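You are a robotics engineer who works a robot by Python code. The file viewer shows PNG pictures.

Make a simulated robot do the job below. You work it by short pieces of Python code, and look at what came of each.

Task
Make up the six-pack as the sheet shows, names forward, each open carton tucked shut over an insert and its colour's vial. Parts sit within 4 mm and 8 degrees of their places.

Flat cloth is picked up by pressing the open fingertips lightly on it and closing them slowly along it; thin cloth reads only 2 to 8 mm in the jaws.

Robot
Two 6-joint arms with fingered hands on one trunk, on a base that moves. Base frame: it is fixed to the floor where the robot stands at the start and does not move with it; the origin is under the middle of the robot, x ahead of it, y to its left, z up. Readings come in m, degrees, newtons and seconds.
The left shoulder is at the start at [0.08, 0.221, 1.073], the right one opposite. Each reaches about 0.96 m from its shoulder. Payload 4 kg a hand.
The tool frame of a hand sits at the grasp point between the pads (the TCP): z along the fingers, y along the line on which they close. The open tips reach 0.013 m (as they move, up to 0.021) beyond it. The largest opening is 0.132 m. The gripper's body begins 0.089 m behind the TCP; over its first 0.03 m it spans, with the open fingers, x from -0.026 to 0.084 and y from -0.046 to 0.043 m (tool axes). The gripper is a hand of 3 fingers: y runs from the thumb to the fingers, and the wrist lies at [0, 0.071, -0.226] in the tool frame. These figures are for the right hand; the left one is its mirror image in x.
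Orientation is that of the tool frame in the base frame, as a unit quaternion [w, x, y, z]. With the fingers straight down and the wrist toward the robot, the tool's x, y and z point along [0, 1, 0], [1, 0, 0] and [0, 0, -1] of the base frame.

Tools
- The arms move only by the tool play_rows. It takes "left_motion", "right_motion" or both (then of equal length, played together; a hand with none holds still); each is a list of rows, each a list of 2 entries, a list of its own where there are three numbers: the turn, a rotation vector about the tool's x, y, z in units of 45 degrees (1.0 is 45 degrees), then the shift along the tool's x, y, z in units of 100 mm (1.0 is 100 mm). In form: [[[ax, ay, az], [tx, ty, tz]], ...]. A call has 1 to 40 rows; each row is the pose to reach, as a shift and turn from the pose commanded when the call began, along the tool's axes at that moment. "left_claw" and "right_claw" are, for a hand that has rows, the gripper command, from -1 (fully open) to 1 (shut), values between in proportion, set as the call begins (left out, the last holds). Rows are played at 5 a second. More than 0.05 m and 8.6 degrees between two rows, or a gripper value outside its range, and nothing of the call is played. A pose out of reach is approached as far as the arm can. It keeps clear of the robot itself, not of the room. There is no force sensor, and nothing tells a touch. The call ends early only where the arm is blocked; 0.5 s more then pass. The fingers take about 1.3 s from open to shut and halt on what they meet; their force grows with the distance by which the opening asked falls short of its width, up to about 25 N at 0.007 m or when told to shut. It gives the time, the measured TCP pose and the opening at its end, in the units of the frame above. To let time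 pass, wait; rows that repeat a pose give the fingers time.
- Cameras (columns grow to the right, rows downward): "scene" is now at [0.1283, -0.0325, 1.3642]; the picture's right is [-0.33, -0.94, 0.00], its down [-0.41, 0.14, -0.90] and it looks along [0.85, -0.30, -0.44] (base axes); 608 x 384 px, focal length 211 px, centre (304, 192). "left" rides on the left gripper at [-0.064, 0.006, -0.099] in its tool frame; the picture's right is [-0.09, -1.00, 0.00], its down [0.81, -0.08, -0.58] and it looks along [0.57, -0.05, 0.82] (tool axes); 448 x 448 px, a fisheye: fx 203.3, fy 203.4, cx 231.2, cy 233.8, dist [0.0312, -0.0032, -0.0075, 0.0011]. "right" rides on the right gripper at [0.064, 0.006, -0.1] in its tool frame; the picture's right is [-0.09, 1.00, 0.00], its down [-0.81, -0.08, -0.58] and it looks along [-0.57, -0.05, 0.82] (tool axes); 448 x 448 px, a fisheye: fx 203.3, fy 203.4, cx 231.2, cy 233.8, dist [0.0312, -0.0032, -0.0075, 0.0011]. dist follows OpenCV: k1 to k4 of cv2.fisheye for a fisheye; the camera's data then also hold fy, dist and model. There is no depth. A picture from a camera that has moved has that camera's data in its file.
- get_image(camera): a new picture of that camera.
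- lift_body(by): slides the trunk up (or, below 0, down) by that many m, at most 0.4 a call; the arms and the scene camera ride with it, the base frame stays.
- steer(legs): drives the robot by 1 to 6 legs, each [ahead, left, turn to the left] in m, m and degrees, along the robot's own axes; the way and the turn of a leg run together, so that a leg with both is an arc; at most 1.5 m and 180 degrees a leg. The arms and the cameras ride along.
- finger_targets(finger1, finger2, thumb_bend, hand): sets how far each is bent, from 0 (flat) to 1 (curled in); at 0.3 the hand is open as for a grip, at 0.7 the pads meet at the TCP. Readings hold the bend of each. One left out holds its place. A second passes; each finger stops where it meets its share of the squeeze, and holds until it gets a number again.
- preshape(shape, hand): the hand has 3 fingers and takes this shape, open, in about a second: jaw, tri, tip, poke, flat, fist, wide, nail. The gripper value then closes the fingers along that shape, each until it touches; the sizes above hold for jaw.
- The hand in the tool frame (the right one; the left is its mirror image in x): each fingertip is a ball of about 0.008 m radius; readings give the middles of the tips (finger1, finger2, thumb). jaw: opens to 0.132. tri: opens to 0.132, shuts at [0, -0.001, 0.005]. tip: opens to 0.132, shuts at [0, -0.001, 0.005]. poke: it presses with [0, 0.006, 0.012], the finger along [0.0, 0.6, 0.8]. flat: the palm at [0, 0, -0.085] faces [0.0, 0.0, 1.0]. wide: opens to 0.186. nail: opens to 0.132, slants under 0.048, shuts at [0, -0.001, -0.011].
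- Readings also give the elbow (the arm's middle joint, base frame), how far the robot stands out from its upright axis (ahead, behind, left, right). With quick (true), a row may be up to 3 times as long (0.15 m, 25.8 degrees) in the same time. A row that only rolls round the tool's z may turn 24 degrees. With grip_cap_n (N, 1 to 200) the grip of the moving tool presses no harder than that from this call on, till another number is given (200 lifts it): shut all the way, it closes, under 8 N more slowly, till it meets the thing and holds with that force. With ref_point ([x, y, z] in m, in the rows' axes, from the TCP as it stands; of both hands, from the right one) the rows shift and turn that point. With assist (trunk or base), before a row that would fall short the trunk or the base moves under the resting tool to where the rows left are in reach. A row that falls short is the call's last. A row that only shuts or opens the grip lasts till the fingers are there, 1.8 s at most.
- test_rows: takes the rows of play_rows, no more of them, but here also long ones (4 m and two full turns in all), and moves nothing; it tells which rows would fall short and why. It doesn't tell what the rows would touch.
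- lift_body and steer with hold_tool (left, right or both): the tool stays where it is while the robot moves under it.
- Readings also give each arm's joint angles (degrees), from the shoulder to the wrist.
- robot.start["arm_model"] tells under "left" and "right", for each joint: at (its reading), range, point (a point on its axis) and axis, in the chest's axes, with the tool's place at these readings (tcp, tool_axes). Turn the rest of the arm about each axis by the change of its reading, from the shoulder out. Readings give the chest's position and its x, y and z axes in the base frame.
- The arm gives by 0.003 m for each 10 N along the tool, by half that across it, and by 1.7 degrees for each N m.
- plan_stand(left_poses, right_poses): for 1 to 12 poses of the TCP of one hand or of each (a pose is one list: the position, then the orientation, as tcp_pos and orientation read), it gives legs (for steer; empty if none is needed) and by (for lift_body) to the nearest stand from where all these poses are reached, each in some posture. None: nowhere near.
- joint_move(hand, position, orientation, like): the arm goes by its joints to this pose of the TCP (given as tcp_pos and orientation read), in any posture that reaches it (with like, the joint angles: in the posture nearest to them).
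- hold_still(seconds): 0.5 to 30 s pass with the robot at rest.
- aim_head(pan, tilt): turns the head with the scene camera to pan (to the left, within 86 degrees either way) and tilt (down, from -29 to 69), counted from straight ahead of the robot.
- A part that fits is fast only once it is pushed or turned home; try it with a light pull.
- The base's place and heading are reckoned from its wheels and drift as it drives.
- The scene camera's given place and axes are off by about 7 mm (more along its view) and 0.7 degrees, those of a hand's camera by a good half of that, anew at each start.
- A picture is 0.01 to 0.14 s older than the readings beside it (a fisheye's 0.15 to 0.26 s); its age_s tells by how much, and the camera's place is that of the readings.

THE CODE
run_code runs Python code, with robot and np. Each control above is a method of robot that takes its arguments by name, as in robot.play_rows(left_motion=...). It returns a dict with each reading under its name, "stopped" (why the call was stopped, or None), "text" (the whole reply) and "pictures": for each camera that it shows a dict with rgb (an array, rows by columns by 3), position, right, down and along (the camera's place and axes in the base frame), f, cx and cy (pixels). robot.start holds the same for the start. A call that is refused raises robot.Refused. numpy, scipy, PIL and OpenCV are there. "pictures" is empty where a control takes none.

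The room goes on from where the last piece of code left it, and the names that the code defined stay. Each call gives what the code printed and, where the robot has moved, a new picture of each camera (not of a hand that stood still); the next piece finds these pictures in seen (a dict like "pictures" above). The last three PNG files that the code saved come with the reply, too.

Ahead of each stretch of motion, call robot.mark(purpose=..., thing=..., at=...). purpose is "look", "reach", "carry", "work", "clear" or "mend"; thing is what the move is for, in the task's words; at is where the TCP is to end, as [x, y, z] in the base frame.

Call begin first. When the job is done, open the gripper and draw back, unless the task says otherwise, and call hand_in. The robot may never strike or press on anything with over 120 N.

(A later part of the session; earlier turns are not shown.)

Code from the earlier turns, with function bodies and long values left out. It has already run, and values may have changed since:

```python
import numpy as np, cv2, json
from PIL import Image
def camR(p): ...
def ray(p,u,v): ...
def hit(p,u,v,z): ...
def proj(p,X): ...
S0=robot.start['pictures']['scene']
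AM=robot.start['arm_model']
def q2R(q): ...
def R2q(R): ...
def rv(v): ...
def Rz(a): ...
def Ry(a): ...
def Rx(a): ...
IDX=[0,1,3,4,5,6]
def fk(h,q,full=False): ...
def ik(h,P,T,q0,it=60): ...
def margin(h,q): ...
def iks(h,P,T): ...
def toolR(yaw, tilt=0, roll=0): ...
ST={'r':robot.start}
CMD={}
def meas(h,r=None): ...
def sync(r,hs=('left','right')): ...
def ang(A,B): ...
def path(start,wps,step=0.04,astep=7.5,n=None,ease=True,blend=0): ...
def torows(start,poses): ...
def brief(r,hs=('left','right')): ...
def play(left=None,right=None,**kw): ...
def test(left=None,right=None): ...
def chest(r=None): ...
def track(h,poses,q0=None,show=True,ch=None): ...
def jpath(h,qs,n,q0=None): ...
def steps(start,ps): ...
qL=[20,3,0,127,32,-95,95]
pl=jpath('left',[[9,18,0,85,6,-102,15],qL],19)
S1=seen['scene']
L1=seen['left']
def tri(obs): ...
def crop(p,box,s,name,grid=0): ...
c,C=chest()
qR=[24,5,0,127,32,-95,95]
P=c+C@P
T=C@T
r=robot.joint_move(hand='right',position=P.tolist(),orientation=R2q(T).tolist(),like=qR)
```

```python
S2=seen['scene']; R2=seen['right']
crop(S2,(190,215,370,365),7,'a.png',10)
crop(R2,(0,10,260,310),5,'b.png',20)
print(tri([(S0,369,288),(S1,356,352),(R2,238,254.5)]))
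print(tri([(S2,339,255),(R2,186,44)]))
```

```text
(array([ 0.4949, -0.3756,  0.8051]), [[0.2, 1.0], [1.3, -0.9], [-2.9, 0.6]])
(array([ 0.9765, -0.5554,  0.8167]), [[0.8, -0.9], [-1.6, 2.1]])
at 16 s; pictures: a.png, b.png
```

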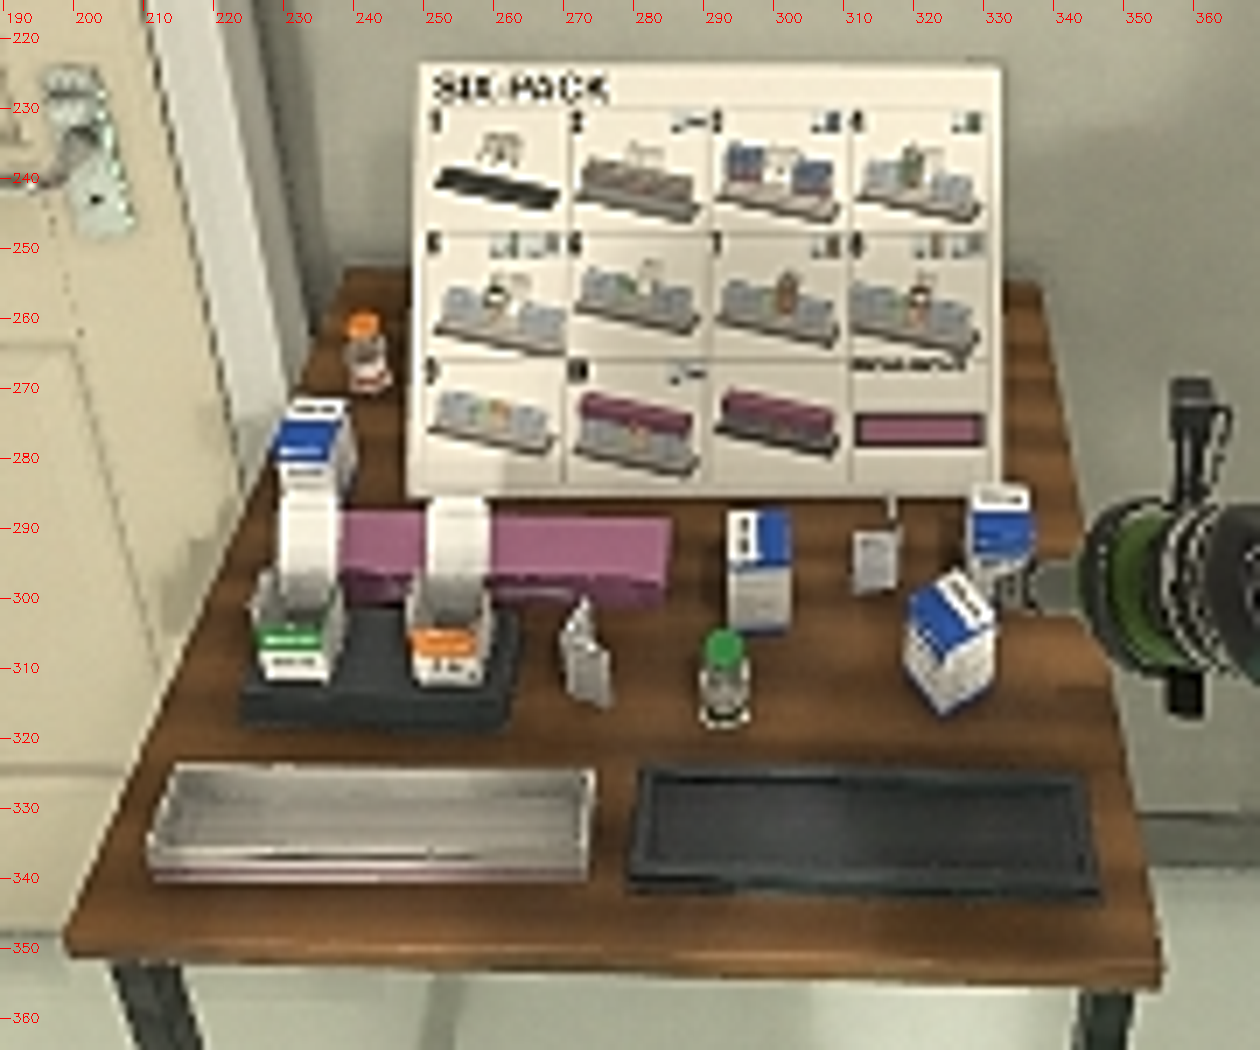

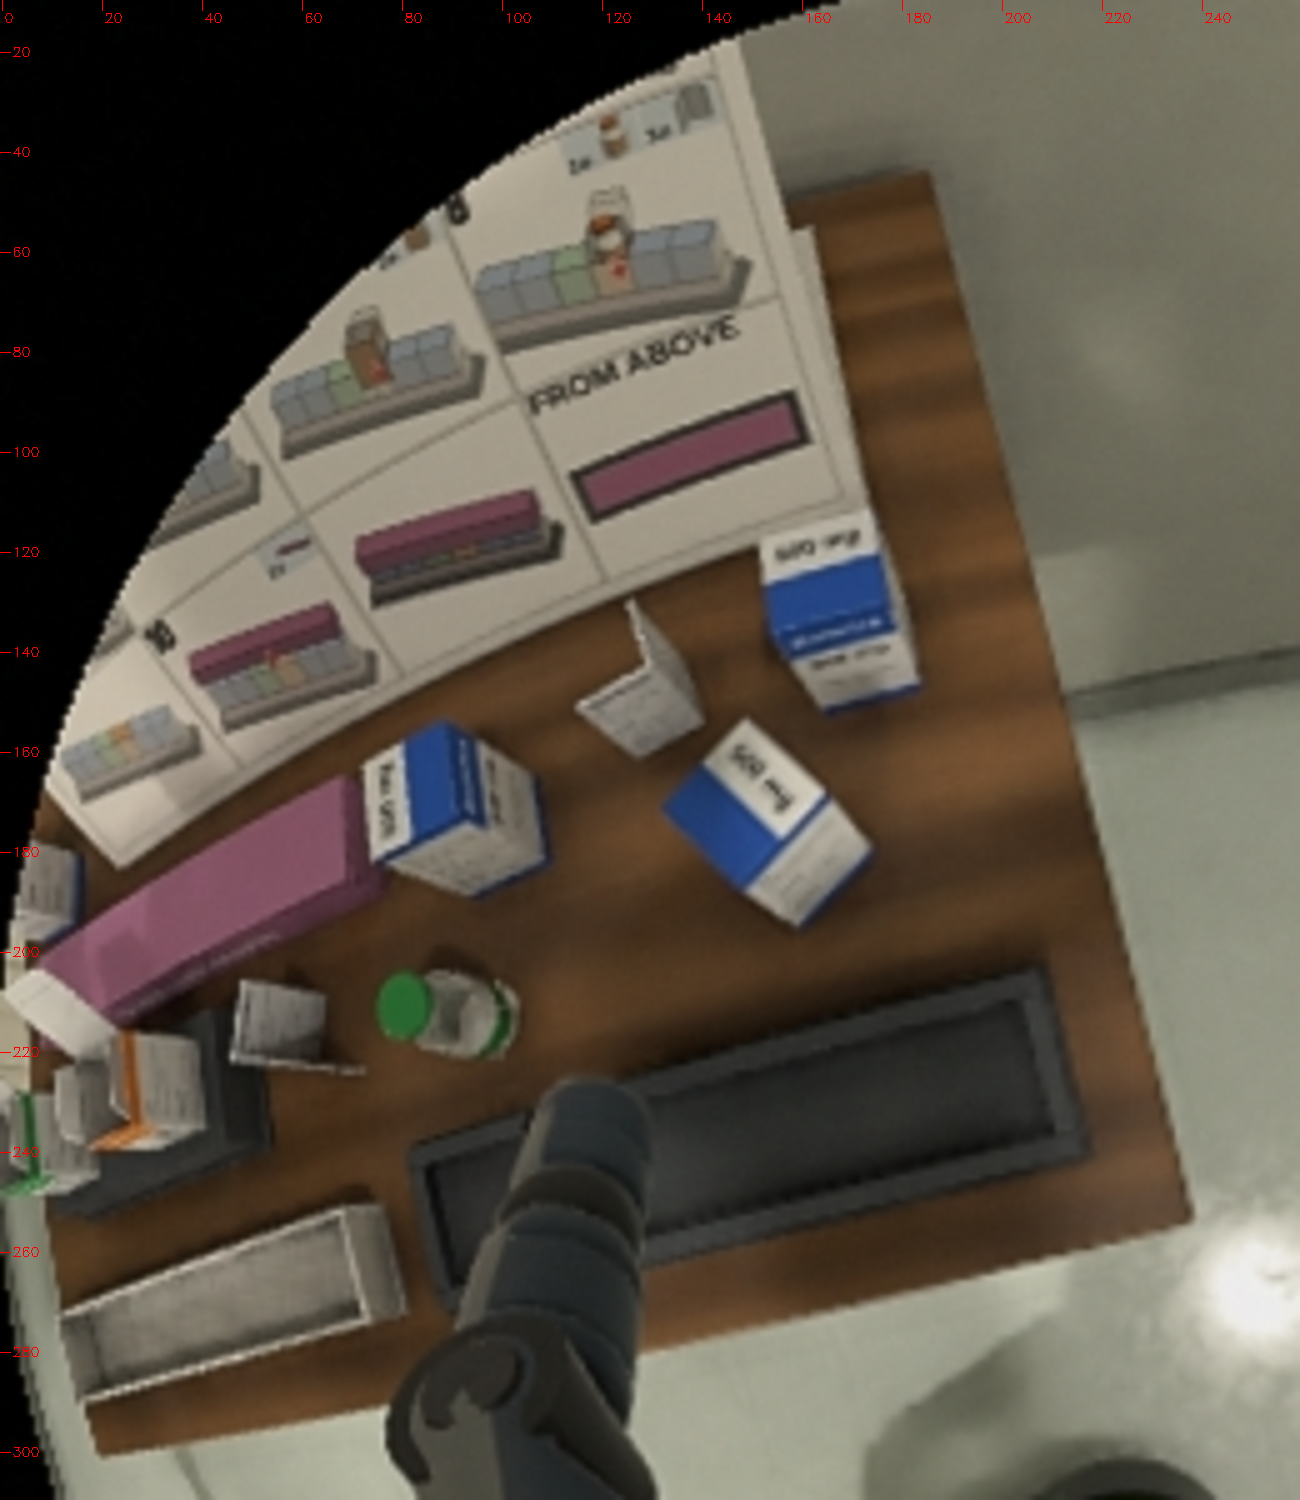

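```python
th=np.radians(-20.4); n=np.array([np.cos(th),np.sin(th)]); l=np.array([-n[1],n[0]])
goal=np.array([0.588,-0.090])-0.325*n-0.03*l
x,y,hd=ST['r']['robot x, y, heading']; print(x,y,hd,goal)
d=goal-np.array([0.0,0.0]); a=th
V=np.array([[np.sin(a)/a,-(1-np.cos(a))/a],[(1-np.cos(a))/a,np.sin(a)/a]])
leg=np.linalg.solve(V,d); print(leg)
robot.mark(purpose='reach',thing='six-pack parts on the table',at=[*(goal+0.54*n-0.38*l),1.05])
r=robot.steer(legs=[[leg[0],leg[1],np.degrees(a)]]); sync(r); brief(r); print(r['robot x, y, heading'])
robot.mark(purpose='look',thing='sheet and parts',at=r['right_tcp_pos'])
r=robot.aim_head(pan=0,tilt=58); sync(r); print(r['chest axes'])
```

```text
-0.0008 0.0039 0.2 [ 0.2729 -0.0048]
[0.2709 0.0438]
t 18.3 stopped None chest [0.2768, -0.0043, 1.4109]
  left [0.9004 0.1283 1.0397] err mm [0. 0. 0.] deg 0.0 w 0.1319 q [20.1, 3.1, 0.0, 127.9, 31.9, -95.7, 95.3]
  right [ 0.6389 -0.5535  1.0527] err mm [0. 0. 0.] deg 0.0 w 0.1319 q [24.2, 4.6, 0.0, 127.9, 32.2, -95.2, 95.0]
[0.277, -0.0019, -21.1]
[[0.9334, -0.3587, -0.0018], [0.3587, 0.9334, 0.0001], [0.0016, -0.0007, 1.0]]
at 20 s; pictures: scene, right, left
```

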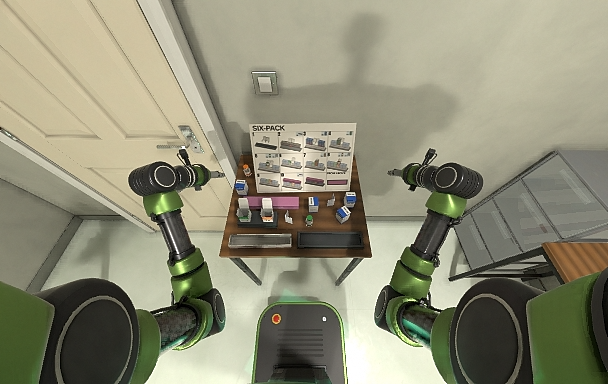

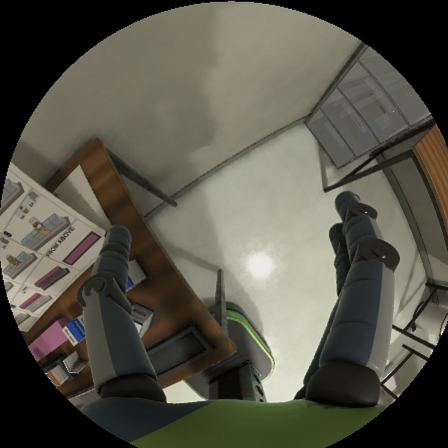

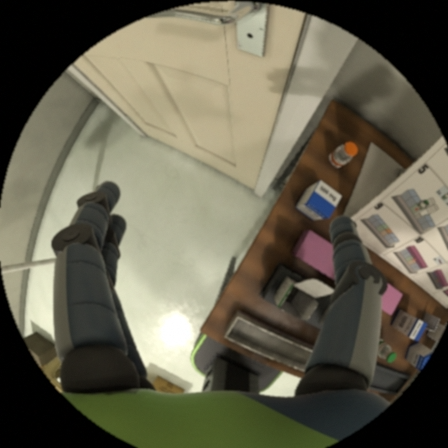

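```python
WO=np.array([0.277,-0.0019,0.0]); WR=Rz(-21.05)
def toW(P): return WR.T@(np.array(P,float)-WO)
def toB(P): return WR@np.array(P,float)+WO
def meas(h,r=None):
    r=r or ST['r']; return toW(r[h+'_tcp_pos']),WR.T@q2R(r[h+'_orientation'])
def chest(r=None):
    r=r or ST['r']; return toW(r['chest position']),WR.T@np.array(r['chest axes']).T
def W(p):
    q=dict(p); q['position']=toW(p['position'])
    for k in('right','down','along'): q[k]=WR.T@np.array(p[k])
    return q
def mark(purpose,thing,at): robot.mark(purpose=purpose,thing=thing,at=[round(float(x),4) for x in toB(at)])
sync(ST['r']); print(CMD,chest())
PIC={}
def keep(name,p): PIC[name]=W(p); return PIC[name]
S3=keep('S3',seen['scene']);L3=keep('L3',seen['left']);R3=keep('R3',seen['right'])
crop(S3,(205,115,385,270),7,'a.png',10)
crop(L3,(180,80,448,410),4.5,'b.png',20)
crop(R3,(0,120,260,410),4.5,'c.png',20)
print('handle',tri([(S3,157,146),(L3,140,14)]))
```

```text
{'left': (array([0.537 , 0.3456, 1.0389]), array([[-0.775 , -0.4337,  0.4596],
       [-0.3115,  0.895 ,  0.3192],
       [-0.5498,  0.1042, -0.8288]])), 'right': (array([ 0.5398, -0.3851,  1.0516]), array([[ 0.7344, -0.4972,  0.4619],
       [-0.3568, -0.8619, -0.3604],
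       [ 0.5773,  0.0999, -0.8104]]))} (array([ 0.0034, -0.0014,  1.411 ]), array([[ 1.    , -0.0005,  0.0017],
       [ 0.0005,  1.    , -0.0001],
       [-0.0018,  0.0001,  1.    ]]))
handle (array([0.7338, 0.609 , 1.008 ]), [[-0.1, 0.4], [0.8, -1.1]])
at 20 s; pictures: a.png, b.png, c.png
```

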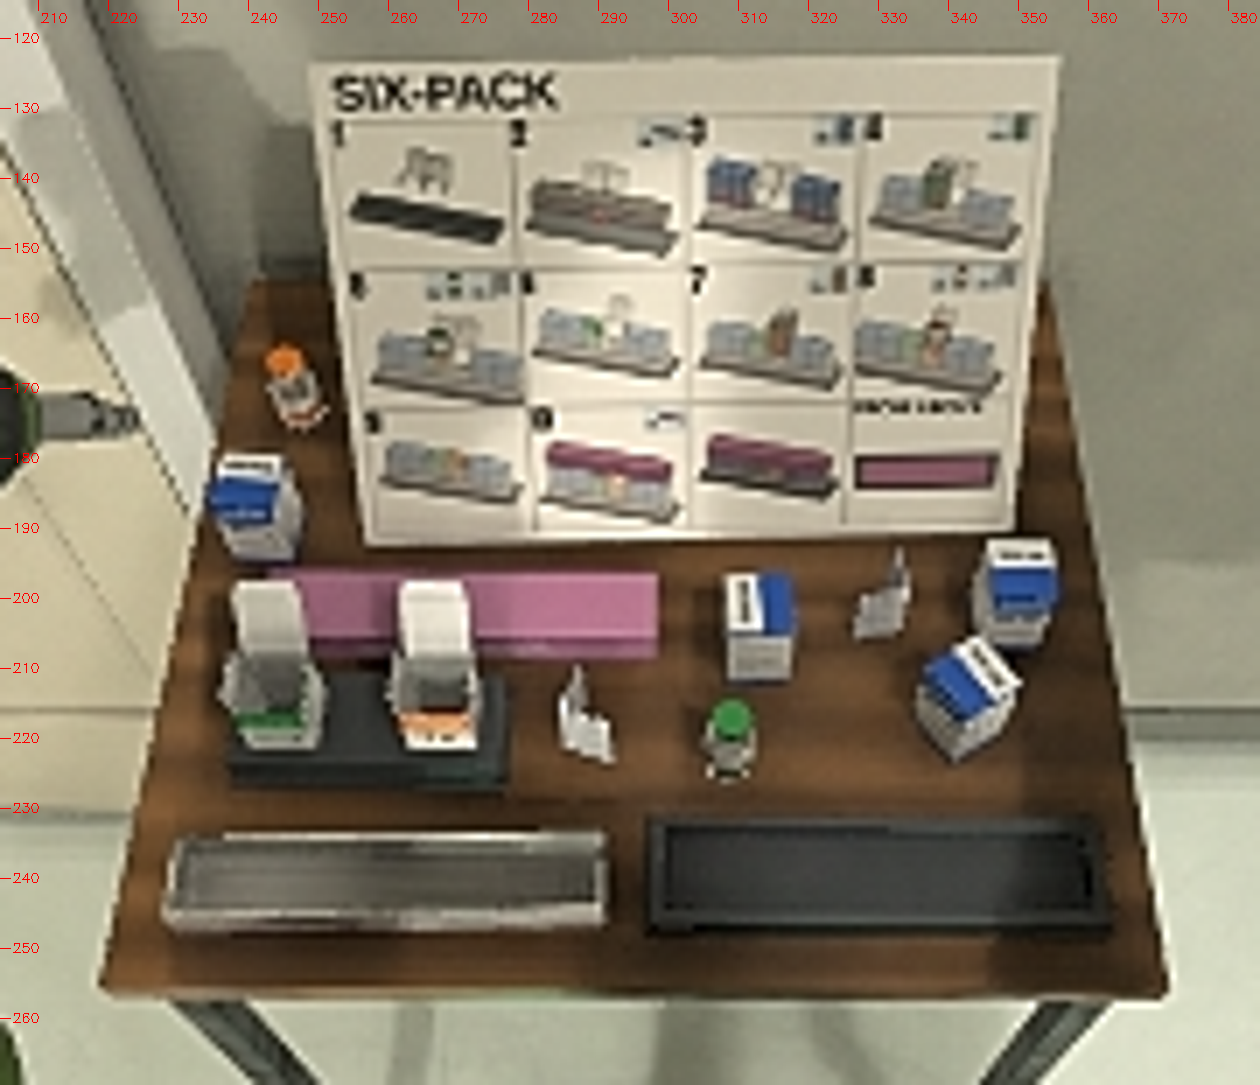

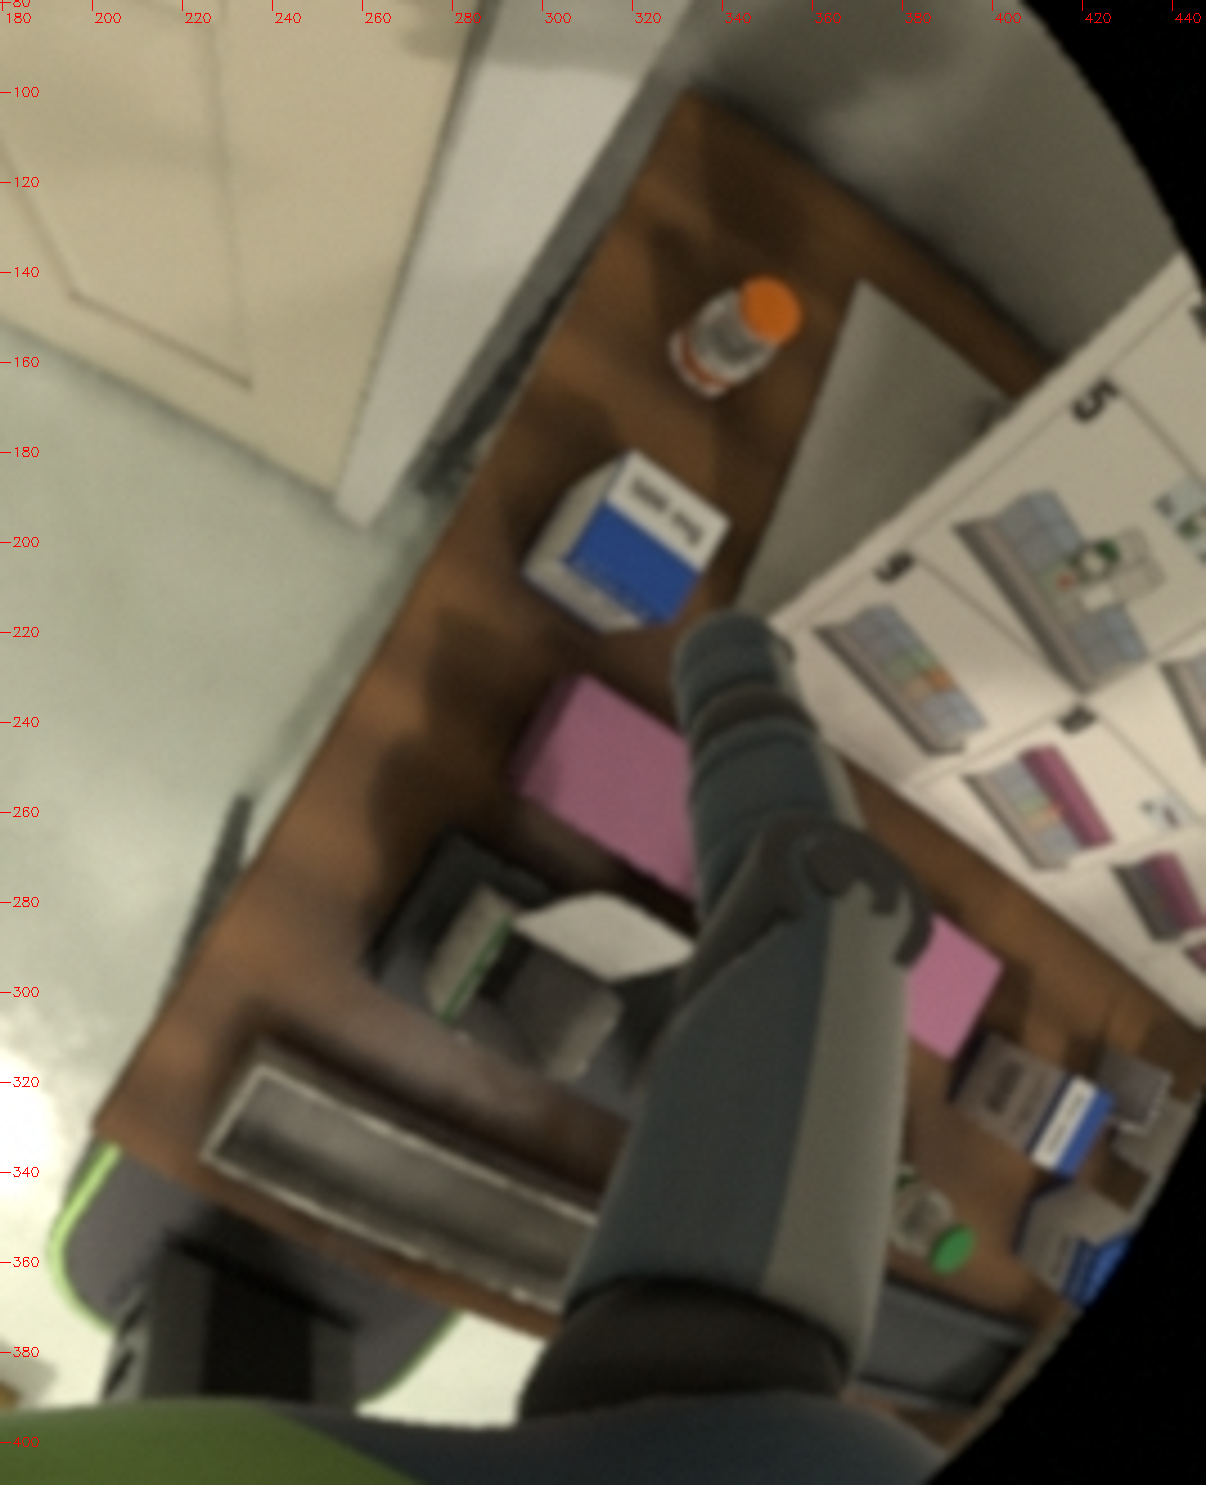

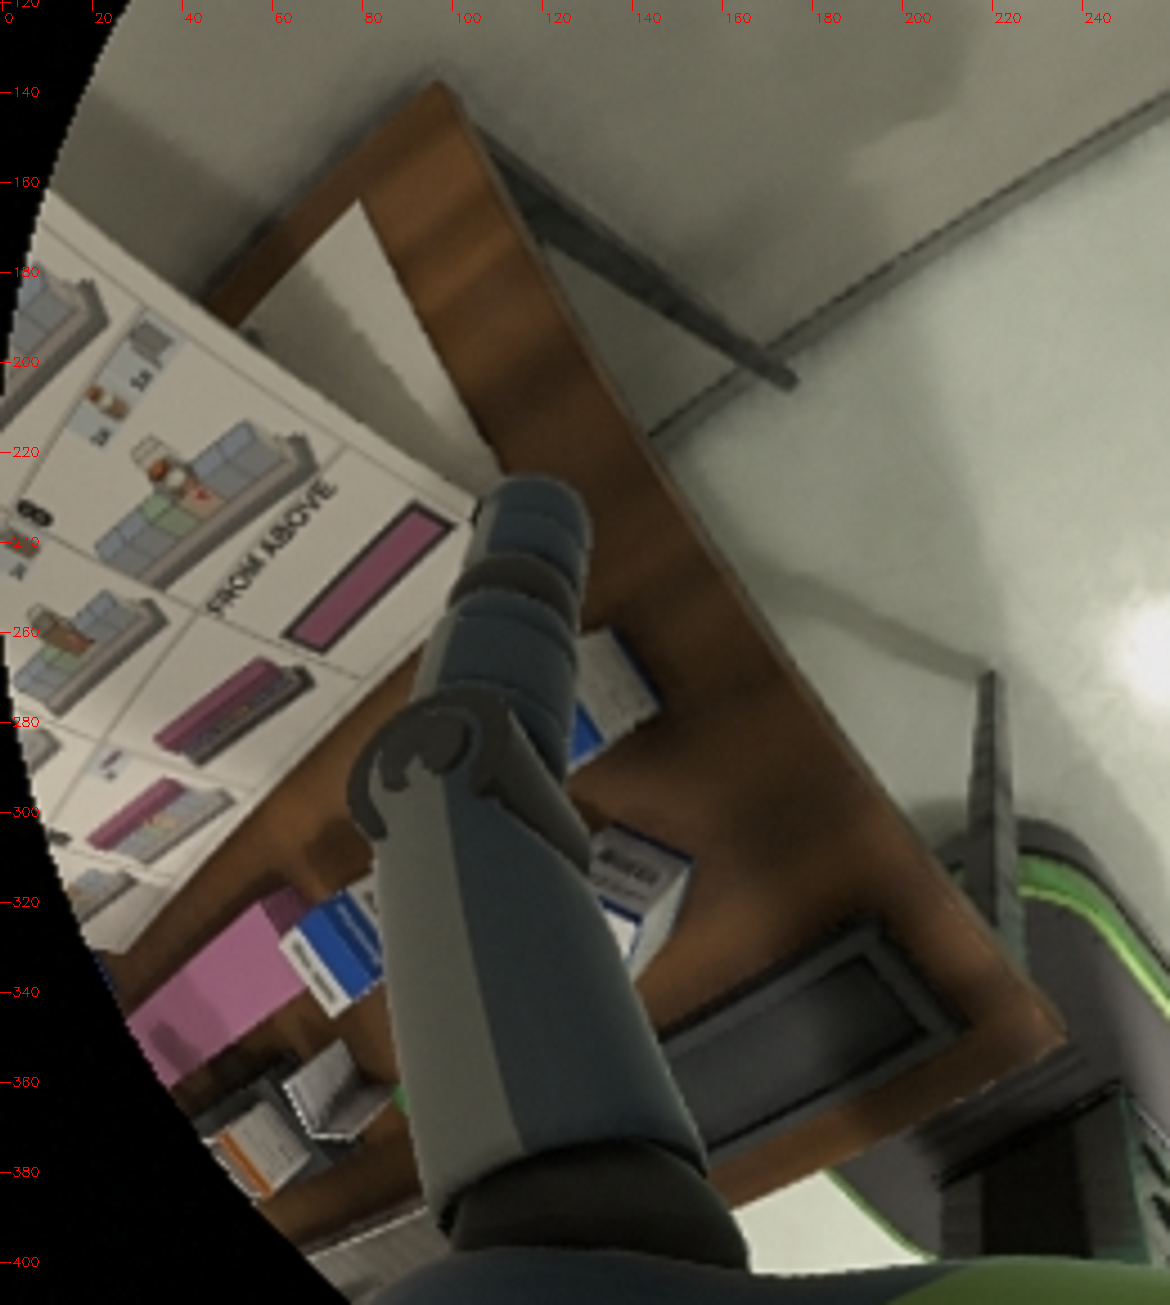

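```python
def px(box,s,X,Y): return (box[0]+X/s-.5,box[1]+Y/s-.5)
a=lambda X,Y:(S3,*px((205,115),7,X,Y)); b=lambda X,Y:(L3,*px((180,80),4.5,X,Y)); c_=lambda X,Y:(R3,*px((0,120),4.5,X,Y))
for n,o in dict(tFL=[a(100,990),b(92,1132)],tFR=[a(1170,992),c_(1068,1040)],tBL=[a(253,280),b(690,88)],tBR=[a(1050,275),c_(440,80)],
  ocap=[a(285,362),b(770,308)],gcap=[a(732,717),b(953,1248)],lidBR=[a(657,573),b(1001,966),c_(260,900)],lidBL=[a(265,573),b(585,675)],
  trayBL=[a(175,837),b(258,1068)],trayFL=[a(163,915),b(203,1157)],nestBR=[a(1098,817),c_(868,922)],nestFR=[a(1114,922),c_(972,1025)],
  b1=[a(220,457),b(633,452)],b1b=[a(280,457),b(730,522)],b2=[a(724,575),c_(278,940),b(1078,1075)],sheetBL=[a(368,545),c_(122,953)],glid=[a(230,582),b(600,893)]).items():
    print(n,*tri(o))
print(S3['position'],L3['position'],R3['position'])
```

```text
tFL [0.3367 0.3196 0.8236] [[2.7, -1.1], [-5.6, 0.1]]
tFR [ 0.3351 -0.2708  0.8068] [[0.1, 0.1], [-0.2, 0.0]]
tBL [0.828  0.3148 0.8549] [[-0.0, -0.1], [-0.1, 0.2]]
tBR [ 0.8699 -0.2696  0.8107] [[-0.0, 0.3], [-0.4, -0.5]]
ocap [0.7168 0.264  0.9026] [[0.0, -0.5], [-1.0, 1.2]]
gcap [ 0.4756 -0.025   0.8846] [[0.6, -1.3], [-2.7, 1.1]]
lidBR [0.589  0.0171 0.8514] [[1.2, -0.7], [-2.6, -0.4], [-0.9, 1.1]]
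lidBL [0.5822 0.2599 0.8699] [[1.1, -1.5], [-5.0, 2.3]]
trayBL [0.413  0.2839 0.8589] [[2.1, -1.2], [-5.6, 0.6]]
trayFL [0.3693 0.2822 0.8557] [[2.4, -1.2], [-5.8, 0.4]]
nestBR [ 0.4351 -0.2403  0.8207] [[-0.1, -0.1], [0.3, 0.1]]
nestFR [ 0.3714 -0.2435  0.8163] [[0.4, 0.3], [-1.0, -0.1]]
b1 [0.6382 0.288  0.9125] [[0.5, -1.2], [-3.7, 2.6]]
b1b [0.6384 0.252  0.9113] [[0.4, -1.1], [-3.1, 2.3]]
b2 [ 0.5656 -0.0244  0.8893] [[1.3, -0.9], [-1.3, 1.1], [-3.0, -0.1]]
sheetBL [0.6258 0.2152 0.8216] [[-0.0, -0.2], [0.3, 0.1]]
glid [0.528  0.2517 0.9485] [[1.2, -1.4], [-6.0, 2.2]]
[ 0.1072 -0.0021  1.6526] [0.5392 0.339  1.1566] [ 0.5373 -0.3763  1.1693]
at 20 s; pictures: none, as the robot has not moved
```

```python
def rod(a,t):
    K=np.array([[0,-a[2],a[1]],[a[2],0,-a[0]],[-a[1],a[0],0]]); return np.eye(3)+np.sin(t)*K+(1-np.cos(t))*K@K
# ideal model (right arm mirrored from left), from the left arm's data
mL=AM['left']; pL=np.array(mL['point']); atL=np.array(mL['at'])
SH=np.array([0.0764,0.2208,0.0004]); e0=pL[3]-pL[1]; w0=pL[5]-pL[3]
LU=np.hypot(e0[0],e0[2]); LF=np.hypot(w0[0],w0[2])
aU0=np.degrees(np.arctan2(e0[2],e0[0]))-atL[1]; aF0=np.degrees(np.arctan2(w0[2],w0[0]))-atL[1]-atL[3]
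aX0=np.degrees(np.arctan2(0.0572,0.9984))-atL[1]-atL[3]
TL=np.array(mL['tool_axes']).T; WT=TL.T@(pL[5]-np.array(mL['tcp'])); WT[0]=0
F0=Ry(-(aX0+atL[1]+atL[3]+atL[5])); FT=F0.T@TL   # flange->tool
print(LU,LF,aU0,aF0,aX0,WT)
LO=np.array(mL['range'])[:,0]; HI=np.array(mL['range'])[:,1]
MY=np.diag([1.,-1,1]); MX=np.diag([-1.,1,1])
def aik(h,P,T):
    # P,T in chest frame; returns both wrist branches (unclipped)
    if h=='right': P=MY@P; T=MY@T@MX
    w=P+T@WT-SH; q1=np.arctan2(w[1],w[0]); rr=np.hypot(w[0],w[1]); d=np.hypot(rr,w[2])
    cg=(d*d-LU*LU-LF*LF)/(2*LU*LF)
    if abs(cg)>1: return []
    g=np.arccos(cg); aU=np.arctan2(w[2],rr)-np.arctan2(LF*np.sin(g),LU+LF*cg)
    q2=np.degrees(aU)-aU0; q4=np.degrees(aU+g)-aF0-q2
    B=rod([0,0,1],q1)@rod([0,-1,0],np.radians(aX0+q2+q4)); M=B.T@T@FT.T
    out=[]
    for s in(-1,1):
        b=s*np.arccos(np.clip(M[0,0],-1,1))   # M=Rx(a)Ry(-b)Rx(c)
        sb=np.sin(-b) or 1e-9
        a_=np.arctan2(M[1,0]/sb,-M[2,0]/sb); c2=np.arctan2(M[0,1]/sb,M[0,2]/sb)
        out.append(np.array([np.degrees(q1),q2,0,q4,-np.degrees(a_),np.degrees(b),-np.degrees(c2)]))
    return out
def mg(q): return min(min(q[i]-LO[i],HI[i]-q[i]) for i in IDX)
c,C=chest()
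for h in('left','right'):
    P,T=meas(h); print(aik(h,C.T@(P-c),C.T@T),ST['r'][h+'_joint angles'])
def sol(h,P,T,cz=None,dy=0,dx=0,br=0):
    c,C=chest()
    c=c+[dx,dy,0]
    if cz: c[2]=cz
    o=aik(h,C.T@(np.array(P)-c),C.T@T)
    return o[br] if o else None
def qs(q): return 'none' if q is None else '%s m%.0f'%(np.round(q[IDX]).astype(int).tolist(),mg(q))
def track(h,poses,**k):
    for P,R in poses: print(np.round(P,3),qs(sol(h,P,R,**k)))
for pitch in(40,55,70):
    T=Ry(-pitch)@toolR(-90); P=np.array([0.56,-0.03,0.98]); print(pitch,T[:,2],'cam',P+T@[0.064,0.006,-0.1],qs(sol('right',P,T)))
```

```text
0.37684970478958857 0.34409231319516564 -84.02459405591497 -96.14529782691037 -89.80101374114557 [ 0.      0.0706 -0.2256]
[array([ 19.9165,   3.1959,   0.    , 127.3802,  31.9287, -95.3402,  95.2571]), array([  19.9165,    3.1959,    0.    ,  127.3802, -148.0713,   95.3402,  -84.7429])] [20.0, 3.2, 0.0, 127.8, 31.9, -95.6, 95.3]
[array([ 23.987 ,   4.9767,   0.    , 126.8715,  31.9843, -94.8102,  94.8965]), array([  23.987 ,    4.9767,    0.    ,  126.8715, -148.0157,   94.8102,  -85.1035])] [24.1, 4.7, 0.0, 127.7, 32.1, -95.1, 95.0]
40 [ 0.6428  0.     -0.766 ] cam [ 0.5447 -0.036   1.0977] [-20, -1, 117, 28, -69, 96] m30
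55 [ 0.8192  0.     -0.5736] cam [ 0.5148 -0.036   1.0898] [-22, -8, 117, 28, -50, 85] m30
70 [ 0.9397  0.     -0.342 ] cam [ 0.4879 -0.036   1.0743] [-24, -13, 113, 35, -30, 67] m34
at 20 s; pictures: none, as the robot has not moved
```

```python
CAMT={'right':np.array([0.064,0.006,-0.1]),'left':np.array([-0.064,0.006,-0.099])}
T=Ry(-60)@toolR(-90); P=np.array([0.535,-0.07,1.06])-T@CAMT['right']; print(P)
pr=path(CMD['right'],[(P,T)],step=0.035); track('right',pr)
mark('look','instruction sheet',P)
r=play(right=pr)
```

```text
[ 0.5896 -0.064   0.9546]
[ 0.543 -0.366  1.046] [22, 3, 127, 32, -92, 94] m20
[ 0.548 -0.334  1.036] [18, 0, 128, 32, -87, 92] m19
[ 0.553 -0.302  1.026] [14, -3, 128, 33, -82, 90] m19
[ 0.558 -0.27   1.017] [10, -5, 127, 33, -77, 88] m20
[ 0.563 -0.237  1.007] [6, -7, 126, 33, -71, 85] m21
[ 0.568 -0.205  0.997] [2, -9, 124, 34, -66, 83] m23
[ 0.573 -0.173  0.988] [-2, -10, 122, 34, -61, 80] m25
[ 0.578 -0.141  0.978] [-6, -10, 119, 35, -56, 77] m28
[ 0.583 -0.109  0.968] [-10, -10, 115, 36, -51, 74] m32
[ 0.588 -0.077  0.958] [-14, -9, 112, 38, -46, 70] m35
[ 0.59  -0.064  0.955] [-16, -8, 110, 39, -44, 68] m37
t 22.3 stopped None chest [0.2789, -0.0038, 1.4098]
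  right [ 0.5892 -0.065   0.9544] err mm [-0.4 -1.  -0.2] deg 0.2 w 0.1319 q [-15.6, -8.6, 0.0, 110.8, 38.8, -44.4, 68.9]
at 22 s; pictures: scene, right
```

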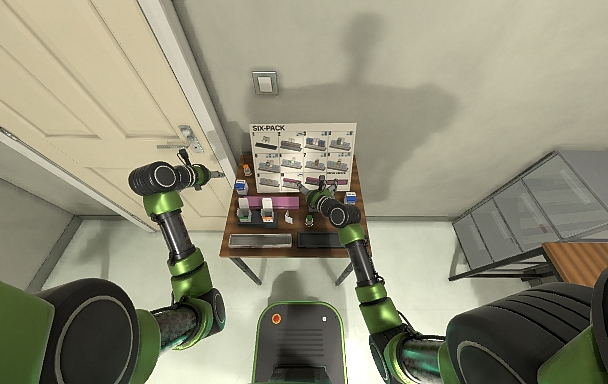

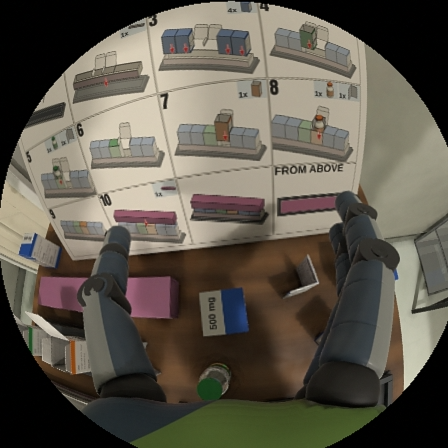

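```python
def grab(cam,name,n=6):
    ims=[robot.get_image(camera=cam) for i in range(n)]
    ps=[r['pictures'][cam] for r in ims]
    p=W(ps[-1]); p['rgb']=np.clip(np.mean([q['rgb'].astype(float) for q in ps],0)+.5,0,255).astype(np.uint8)
    p['cam']=cam
    if cam!='scene': p['tool']=meas(cam,ims[-1] if cam+'_tcp_pos' in ims[-1] else None)
    PIC[name]=p; return p
R4=grab('right','R4'); S4=grab('scene','S4')
print(robot.get_image(camera='right').keys(), robot.get_image(camera='right').get('time'))
crop(R4,(150,0,370,175),6.5,'a.png')
crop(R4,(10,10,200,250),6,'b.png')
crop(R4,(0,220,260,420),5.5,'c.png',20)
```

```text
dict_keys(['stopped', 'text', 'taken', 'pictures']) None
at 22 s; pictures: a.png, b.png, c.png
```

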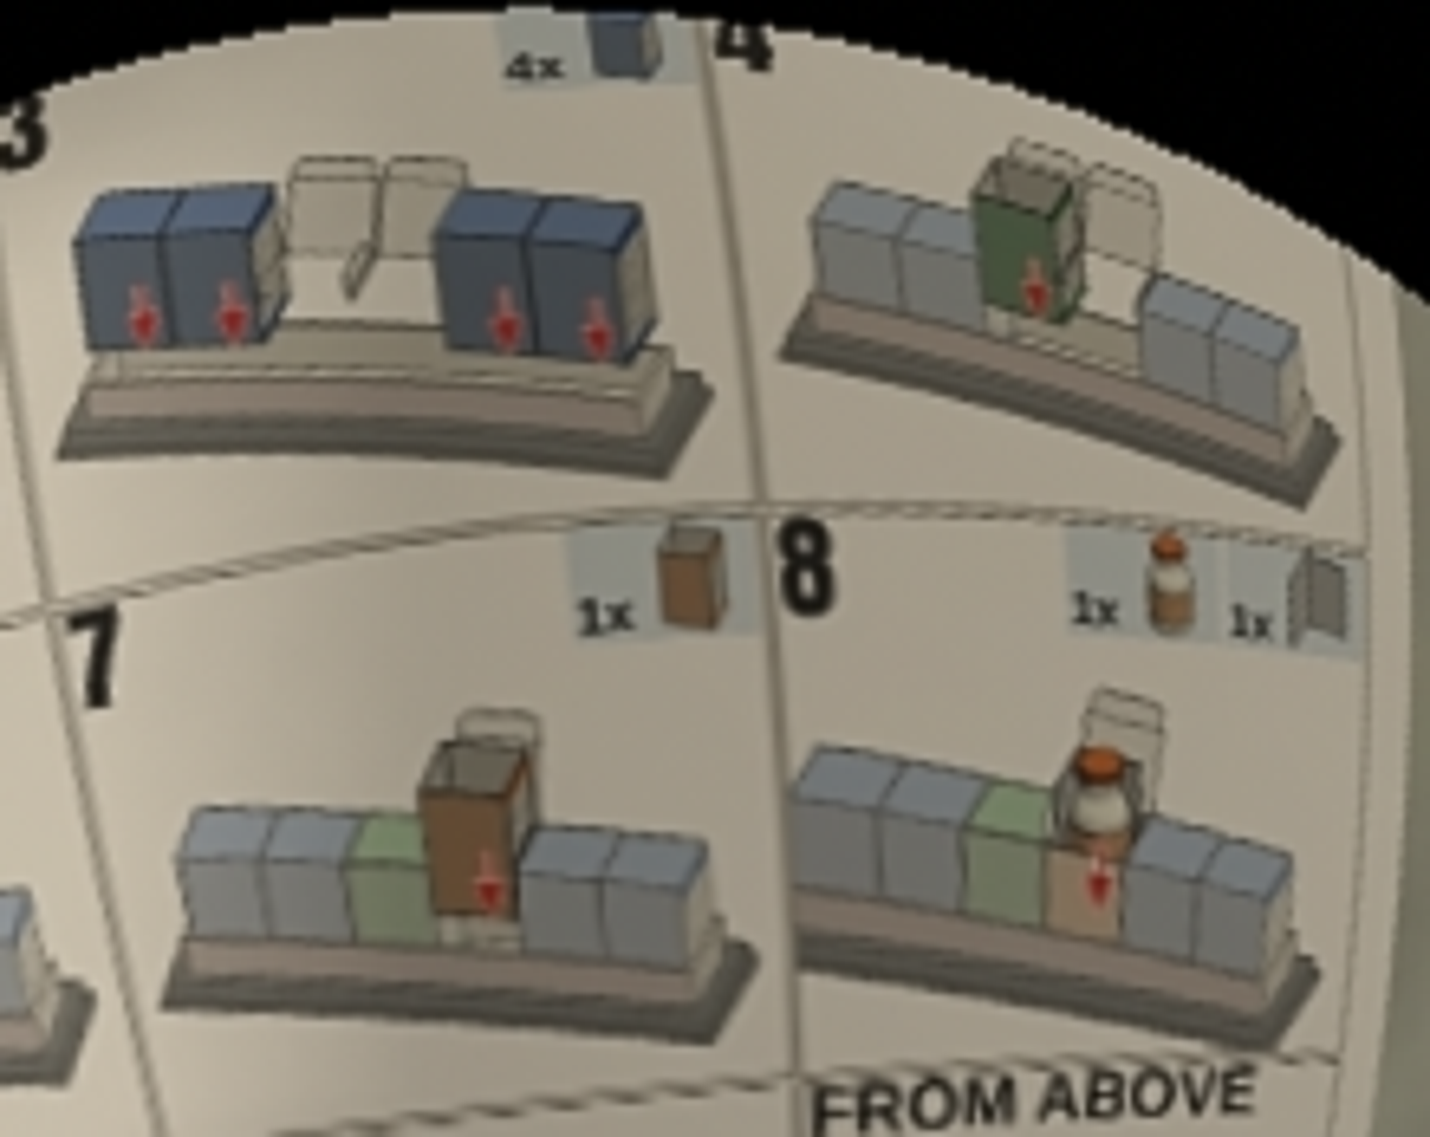

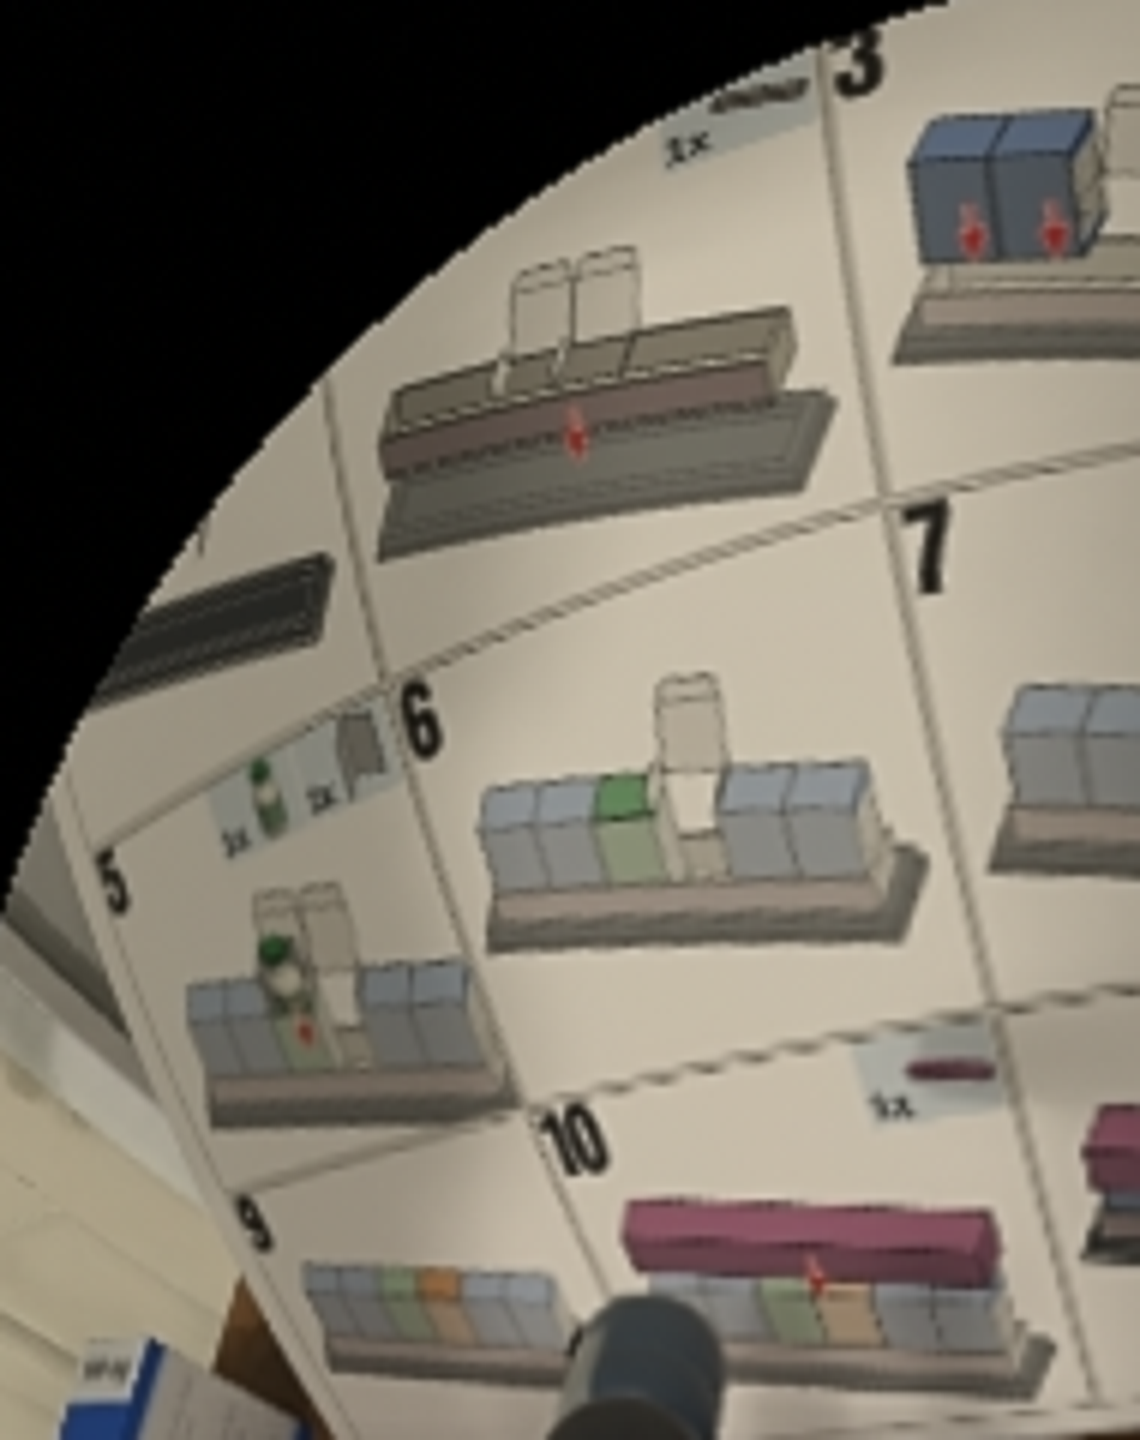

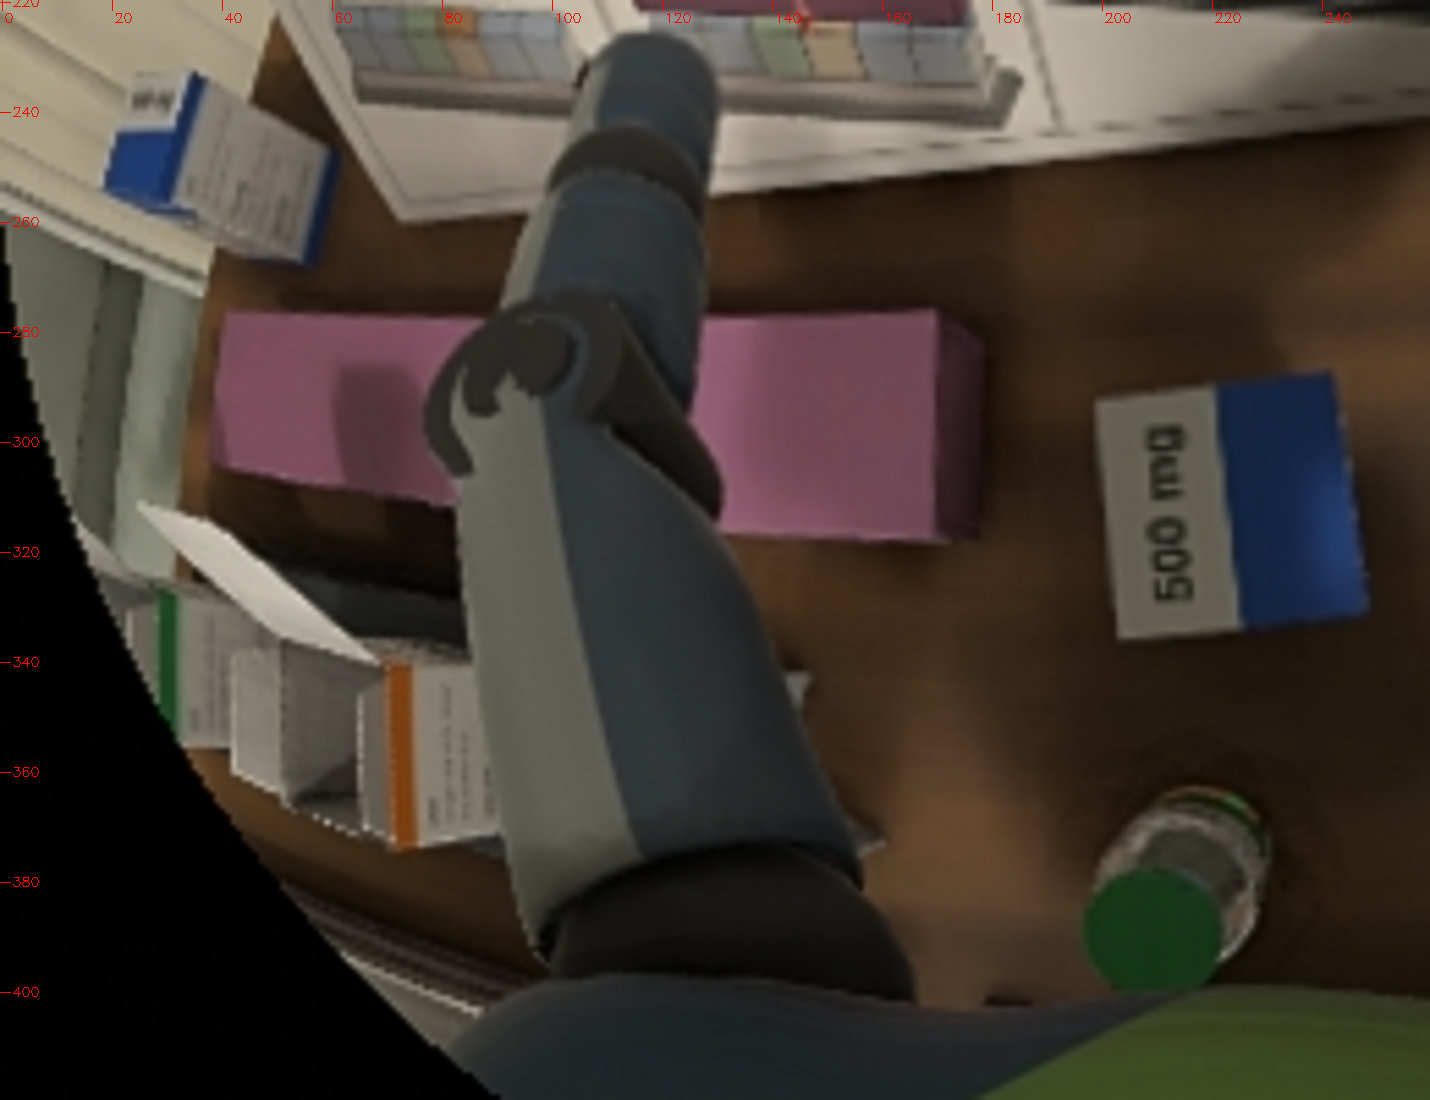

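```python
a1=crop(R4,(300,75,362,150),12,None); a2=crop(R4,(38,120,88,195),12,None)
Image.fromarray(np.hstack([a1,a2])).save('a.png')
crop(R4,(180,160,360,320),7,'b.png',20)
crop(S4,(205,115,385,270),7,'c.png',10)
print(robot.get_image(camera='right')['text'])
```

```text
taken
at 22 s; pictures: a.png, b.png, c.png
```

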